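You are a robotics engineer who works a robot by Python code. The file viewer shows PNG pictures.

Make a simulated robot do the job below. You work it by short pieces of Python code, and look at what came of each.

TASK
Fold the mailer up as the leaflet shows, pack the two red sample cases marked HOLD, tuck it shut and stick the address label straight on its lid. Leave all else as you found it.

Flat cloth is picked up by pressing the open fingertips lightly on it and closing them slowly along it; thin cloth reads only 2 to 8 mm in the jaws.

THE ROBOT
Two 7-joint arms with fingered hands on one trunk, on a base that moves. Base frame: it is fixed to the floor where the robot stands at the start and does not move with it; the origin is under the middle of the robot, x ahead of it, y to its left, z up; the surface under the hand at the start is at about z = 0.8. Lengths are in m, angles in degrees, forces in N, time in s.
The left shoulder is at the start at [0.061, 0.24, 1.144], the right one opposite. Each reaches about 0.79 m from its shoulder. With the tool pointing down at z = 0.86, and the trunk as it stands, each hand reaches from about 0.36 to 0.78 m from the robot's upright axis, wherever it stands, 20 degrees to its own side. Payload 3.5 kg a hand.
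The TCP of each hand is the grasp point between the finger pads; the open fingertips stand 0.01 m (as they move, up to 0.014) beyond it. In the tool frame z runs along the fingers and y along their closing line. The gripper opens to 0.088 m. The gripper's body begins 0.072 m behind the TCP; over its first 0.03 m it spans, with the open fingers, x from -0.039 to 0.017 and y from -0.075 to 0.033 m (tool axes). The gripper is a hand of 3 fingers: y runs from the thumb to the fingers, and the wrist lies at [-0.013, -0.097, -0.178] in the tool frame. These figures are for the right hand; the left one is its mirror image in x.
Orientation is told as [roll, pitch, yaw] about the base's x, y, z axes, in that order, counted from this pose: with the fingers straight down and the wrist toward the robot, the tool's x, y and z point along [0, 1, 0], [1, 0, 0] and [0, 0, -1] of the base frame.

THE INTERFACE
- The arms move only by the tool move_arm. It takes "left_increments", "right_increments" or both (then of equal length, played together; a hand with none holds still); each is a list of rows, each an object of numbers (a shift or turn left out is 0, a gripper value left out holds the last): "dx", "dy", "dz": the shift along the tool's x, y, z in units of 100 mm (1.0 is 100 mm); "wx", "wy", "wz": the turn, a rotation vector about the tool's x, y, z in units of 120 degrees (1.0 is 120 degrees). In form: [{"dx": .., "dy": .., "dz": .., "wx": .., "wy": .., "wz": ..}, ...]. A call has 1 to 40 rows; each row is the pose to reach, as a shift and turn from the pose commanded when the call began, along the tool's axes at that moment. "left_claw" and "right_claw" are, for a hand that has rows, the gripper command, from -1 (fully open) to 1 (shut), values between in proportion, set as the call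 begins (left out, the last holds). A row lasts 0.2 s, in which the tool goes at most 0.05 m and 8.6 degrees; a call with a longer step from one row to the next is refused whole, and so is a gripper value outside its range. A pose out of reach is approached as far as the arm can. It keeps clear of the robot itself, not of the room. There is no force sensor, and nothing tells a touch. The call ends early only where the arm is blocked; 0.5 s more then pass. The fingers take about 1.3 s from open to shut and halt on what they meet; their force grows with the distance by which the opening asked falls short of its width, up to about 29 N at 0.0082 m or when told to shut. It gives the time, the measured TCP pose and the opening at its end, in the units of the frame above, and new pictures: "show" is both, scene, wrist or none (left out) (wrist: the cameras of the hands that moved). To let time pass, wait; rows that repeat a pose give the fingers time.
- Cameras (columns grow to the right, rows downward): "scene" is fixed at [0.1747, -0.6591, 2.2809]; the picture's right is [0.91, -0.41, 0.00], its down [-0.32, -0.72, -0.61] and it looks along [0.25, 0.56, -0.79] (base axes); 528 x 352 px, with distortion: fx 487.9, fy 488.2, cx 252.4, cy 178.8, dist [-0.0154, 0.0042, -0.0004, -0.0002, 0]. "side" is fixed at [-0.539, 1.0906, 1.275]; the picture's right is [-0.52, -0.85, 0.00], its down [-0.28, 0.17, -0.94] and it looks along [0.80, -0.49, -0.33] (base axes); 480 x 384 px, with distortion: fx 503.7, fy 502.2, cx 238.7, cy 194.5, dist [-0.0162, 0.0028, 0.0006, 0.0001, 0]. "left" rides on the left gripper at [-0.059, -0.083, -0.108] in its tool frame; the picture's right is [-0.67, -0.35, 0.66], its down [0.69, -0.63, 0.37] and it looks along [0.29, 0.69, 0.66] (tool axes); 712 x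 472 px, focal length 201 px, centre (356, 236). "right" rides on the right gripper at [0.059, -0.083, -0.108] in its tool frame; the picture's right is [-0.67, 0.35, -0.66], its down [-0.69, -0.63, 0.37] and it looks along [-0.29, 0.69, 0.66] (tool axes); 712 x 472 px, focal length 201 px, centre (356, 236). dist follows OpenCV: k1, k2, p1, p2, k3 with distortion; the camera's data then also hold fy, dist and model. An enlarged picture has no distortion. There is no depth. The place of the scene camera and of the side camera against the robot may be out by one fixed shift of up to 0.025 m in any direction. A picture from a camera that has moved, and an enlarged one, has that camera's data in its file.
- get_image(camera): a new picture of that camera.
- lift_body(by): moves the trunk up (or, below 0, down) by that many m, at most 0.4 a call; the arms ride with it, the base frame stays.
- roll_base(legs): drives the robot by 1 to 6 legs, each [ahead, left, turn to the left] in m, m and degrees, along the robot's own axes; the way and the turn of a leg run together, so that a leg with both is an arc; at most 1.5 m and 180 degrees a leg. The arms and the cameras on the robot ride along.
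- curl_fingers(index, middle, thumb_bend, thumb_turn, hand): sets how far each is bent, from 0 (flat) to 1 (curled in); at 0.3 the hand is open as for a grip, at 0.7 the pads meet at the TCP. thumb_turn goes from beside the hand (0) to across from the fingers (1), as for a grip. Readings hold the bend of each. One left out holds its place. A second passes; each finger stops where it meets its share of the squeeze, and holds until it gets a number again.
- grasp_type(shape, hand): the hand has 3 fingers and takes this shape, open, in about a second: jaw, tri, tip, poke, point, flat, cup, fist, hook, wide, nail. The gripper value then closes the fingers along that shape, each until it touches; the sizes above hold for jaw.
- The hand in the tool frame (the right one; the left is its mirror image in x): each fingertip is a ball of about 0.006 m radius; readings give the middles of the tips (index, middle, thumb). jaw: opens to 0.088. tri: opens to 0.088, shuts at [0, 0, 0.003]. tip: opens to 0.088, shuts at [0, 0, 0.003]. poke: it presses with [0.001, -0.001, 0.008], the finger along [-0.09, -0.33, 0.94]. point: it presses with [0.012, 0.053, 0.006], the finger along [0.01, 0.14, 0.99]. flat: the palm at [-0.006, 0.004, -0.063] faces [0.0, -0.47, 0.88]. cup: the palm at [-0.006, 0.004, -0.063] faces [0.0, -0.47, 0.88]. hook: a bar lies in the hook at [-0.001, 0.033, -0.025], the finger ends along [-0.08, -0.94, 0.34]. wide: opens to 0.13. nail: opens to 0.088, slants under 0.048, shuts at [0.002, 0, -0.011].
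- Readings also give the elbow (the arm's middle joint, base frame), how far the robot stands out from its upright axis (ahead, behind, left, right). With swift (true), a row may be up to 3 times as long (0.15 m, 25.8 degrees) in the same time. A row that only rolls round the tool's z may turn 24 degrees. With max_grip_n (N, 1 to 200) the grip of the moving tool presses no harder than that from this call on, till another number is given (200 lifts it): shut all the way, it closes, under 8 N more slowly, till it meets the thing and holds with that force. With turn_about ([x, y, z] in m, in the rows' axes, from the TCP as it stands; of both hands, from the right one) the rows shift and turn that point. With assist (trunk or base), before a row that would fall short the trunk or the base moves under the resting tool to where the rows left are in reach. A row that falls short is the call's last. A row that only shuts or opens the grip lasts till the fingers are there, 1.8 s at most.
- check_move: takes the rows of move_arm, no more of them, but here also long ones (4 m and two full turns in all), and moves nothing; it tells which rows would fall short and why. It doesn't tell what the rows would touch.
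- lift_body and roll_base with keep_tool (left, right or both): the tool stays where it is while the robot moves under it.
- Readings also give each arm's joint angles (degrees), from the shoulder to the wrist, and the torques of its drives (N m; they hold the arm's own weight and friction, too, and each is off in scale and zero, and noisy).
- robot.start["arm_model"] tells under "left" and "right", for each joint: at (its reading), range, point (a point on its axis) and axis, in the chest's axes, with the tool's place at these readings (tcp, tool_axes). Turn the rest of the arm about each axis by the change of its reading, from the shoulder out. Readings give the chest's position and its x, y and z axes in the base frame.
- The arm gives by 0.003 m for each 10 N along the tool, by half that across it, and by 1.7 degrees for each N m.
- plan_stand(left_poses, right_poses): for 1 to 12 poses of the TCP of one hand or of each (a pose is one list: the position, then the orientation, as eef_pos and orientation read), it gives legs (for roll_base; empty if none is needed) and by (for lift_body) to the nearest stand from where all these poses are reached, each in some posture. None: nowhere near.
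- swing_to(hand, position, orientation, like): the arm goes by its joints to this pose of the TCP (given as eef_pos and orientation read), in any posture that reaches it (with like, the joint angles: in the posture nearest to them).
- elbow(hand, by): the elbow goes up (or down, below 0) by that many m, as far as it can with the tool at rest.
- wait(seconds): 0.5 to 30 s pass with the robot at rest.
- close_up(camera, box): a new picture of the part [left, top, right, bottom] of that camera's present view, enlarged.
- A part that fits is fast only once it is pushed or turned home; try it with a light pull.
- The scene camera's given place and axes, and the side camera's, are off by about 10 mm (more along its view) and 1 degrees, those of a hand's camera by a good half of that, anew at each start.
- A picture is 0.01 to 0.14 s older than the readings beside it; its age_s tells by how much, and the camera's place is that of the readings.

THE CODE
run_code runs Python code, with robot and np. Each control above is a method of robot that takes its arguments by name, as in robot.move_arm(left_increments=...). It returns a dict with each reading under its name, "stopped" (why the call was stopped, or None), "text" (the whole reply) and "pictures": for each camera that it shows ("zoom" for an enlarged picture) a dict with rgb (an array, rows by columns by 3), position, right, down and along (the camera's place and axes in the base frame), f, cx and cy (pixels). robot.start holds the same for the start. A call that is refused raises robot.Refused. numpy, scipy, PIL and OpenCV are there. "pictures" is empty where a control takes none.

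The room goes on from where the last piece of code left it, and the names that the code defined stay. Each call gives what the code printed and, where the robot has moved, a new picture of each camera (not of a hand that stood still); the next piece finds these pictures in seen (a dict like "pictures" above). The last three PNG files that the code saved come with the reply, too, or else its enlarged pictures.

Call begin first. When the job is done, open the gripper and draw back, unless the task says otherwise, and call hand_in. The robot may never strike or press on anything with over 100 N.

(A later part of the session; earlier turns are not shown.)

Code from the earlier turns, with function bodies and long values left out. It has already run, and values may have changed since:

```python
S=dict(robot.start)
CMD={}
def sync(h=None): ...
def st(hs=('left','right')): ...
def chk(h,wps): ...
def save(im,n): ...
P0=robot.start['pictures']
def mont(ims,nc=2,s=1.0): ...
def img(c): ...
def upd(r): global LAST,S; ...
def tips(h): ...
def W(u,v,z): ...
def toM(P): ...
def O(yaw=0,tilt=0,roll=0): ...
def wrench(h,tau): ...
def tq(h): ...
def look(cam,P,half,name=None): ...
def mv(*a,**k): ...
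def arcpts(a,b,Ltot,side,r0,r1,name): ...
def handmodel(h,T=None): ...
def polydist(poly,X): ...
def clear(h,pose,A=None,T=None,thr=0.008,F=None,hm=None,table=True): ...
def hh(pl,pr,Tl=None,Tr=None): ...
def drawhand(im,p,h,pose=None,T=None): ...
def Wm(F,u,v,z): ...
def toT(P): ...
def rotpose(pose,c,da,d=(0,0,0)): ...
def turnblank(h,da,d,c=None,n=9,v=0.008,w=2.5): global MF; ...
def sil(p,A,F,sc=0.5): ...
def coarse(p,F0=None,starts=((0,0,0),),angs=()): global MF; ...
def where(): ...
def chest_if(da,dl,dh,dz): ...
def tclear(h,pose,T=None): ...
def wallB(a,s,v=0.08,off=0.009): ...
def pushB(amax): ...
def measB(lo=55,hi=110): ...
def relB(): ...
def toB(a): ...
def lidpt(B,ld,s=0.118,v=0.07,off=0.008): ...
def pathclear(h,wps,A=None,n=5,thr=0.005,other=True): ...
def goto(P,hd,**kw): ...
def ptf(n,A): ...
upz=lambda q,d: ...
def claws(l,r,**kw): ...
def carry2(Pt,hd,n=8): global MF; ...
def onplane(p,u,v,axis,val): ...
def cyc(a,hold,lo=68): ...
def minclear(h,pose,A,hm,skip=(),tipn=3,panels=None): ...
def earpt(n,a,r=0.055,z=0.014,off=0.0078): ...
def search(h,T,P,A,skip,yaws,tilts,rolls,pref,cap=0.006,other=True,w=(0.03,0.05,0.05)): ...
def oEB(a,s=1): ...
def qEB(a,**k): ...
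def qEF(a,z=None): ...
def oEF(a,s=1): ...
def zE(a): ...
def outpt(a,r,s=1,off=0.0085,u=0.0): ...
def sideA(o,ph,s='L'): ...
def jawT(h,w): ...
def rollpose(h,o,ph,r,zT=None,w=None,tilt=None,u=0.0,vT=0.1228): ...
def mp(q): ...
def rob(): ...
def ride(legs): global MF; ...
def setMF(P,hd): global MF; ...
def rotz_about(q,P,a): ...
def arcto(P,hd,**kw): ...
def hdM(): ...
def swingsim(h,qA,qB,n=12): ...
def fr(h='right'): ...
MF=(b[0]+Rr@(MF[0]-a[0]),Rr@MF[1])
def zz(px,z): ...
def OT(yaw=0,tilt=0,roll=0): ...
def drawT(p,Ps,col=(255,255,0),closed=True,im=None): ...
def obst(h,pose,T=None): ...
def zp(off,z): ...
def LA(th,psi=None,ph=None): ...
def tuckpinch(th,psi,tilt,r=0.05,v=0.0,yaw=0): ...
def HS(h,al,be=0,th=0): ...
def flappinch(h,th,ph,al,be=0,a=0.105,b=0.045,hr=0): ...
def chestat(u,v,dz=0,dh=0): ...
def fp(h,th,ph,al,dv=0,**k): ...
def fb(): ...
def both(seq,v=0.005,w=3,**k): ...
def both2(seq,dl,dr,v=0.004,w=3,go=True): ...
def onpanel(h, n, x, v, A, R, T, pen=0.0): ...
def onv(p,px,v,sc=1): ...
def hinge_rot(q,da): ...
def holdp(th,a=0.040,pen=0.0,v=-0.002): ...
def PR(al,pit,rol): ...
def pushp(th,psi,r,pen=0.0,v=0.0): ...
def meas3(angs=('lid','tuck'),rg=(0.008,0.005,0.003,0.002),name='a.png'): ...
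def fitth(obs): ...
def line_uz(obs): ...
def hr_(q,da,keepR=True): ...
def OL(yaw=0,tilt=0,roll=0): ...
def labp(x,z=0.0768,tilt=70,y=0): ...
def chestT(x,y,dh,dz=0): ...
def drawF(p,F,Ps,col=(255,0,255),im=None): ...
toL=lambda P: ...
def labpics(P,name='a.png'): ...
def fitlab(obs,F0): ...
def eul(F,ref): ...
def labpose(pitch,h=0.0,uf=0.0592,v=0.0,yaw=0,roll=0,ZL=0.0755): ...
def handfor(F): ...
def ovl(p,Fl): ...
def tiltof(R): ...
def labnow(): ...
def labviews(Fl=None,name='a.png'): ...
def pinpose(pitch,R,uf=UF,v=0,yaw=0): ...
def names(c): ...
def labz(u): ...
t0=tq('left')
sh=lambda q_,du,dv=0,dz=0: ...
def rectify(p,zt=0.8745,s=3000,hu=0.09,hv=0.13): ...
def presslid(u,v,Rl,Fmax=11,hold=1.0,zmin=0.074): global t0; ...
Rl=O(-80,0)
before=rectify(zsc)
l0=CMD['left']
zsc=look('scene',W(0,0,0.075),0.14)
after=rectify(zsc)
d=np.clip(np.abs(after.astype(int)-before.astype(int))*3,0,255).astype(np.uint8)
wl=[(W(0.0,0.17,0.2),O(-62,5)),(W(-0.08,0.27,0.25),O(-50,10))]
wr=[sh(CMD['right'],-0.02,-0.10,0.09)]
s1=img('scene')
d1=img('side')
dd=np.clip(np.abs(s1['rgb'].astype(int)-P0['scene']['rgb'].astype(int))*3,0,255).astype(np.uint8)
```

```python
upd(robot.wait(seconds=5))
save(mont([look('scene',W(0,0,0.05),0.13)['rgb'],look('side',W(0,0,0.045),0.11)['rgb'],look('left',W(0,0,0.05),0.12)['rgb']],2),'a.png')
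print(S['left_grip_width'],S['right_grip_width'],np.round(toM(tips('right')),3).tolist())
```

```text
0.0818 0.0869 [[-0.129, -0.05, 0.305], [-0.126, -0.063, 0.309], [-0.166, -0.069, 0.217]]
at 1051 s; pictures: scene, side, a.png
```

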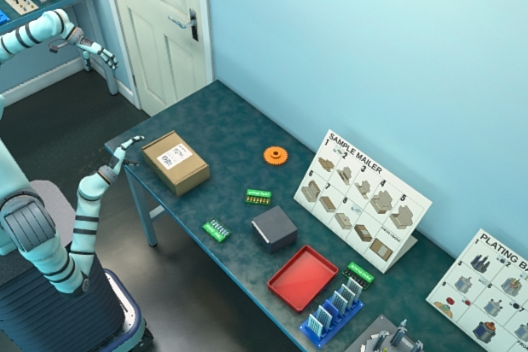

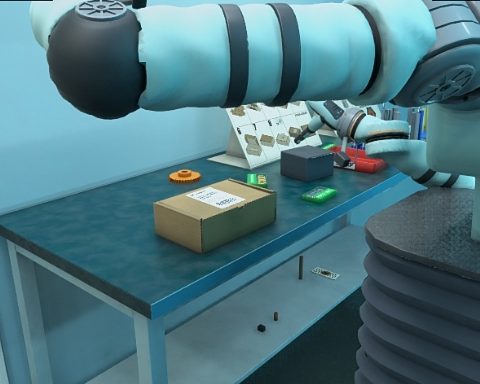

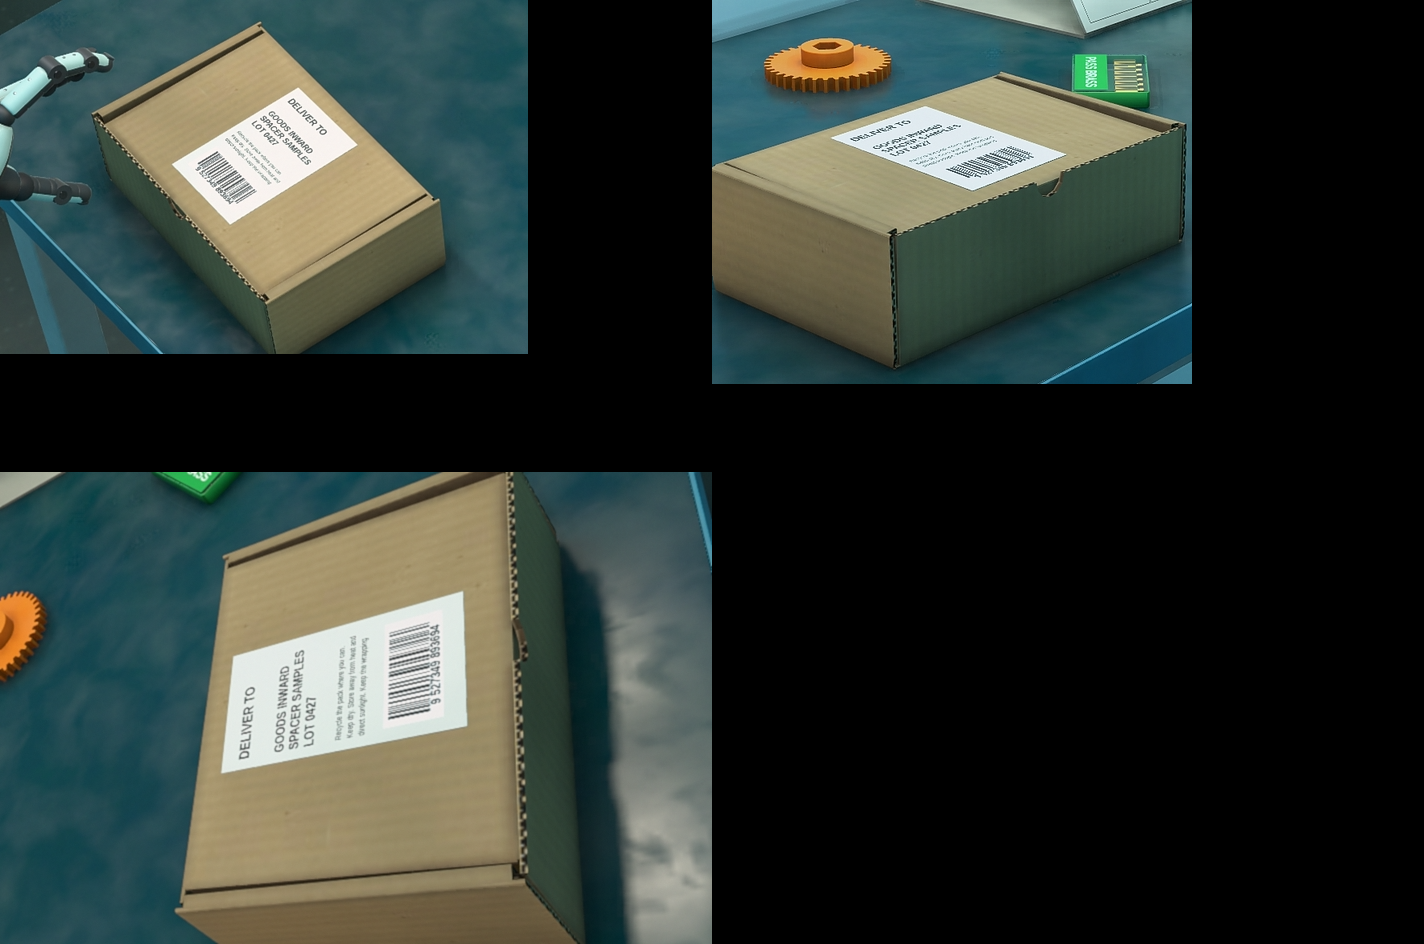

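Request:
hand_in()

```text
Handed in.
```

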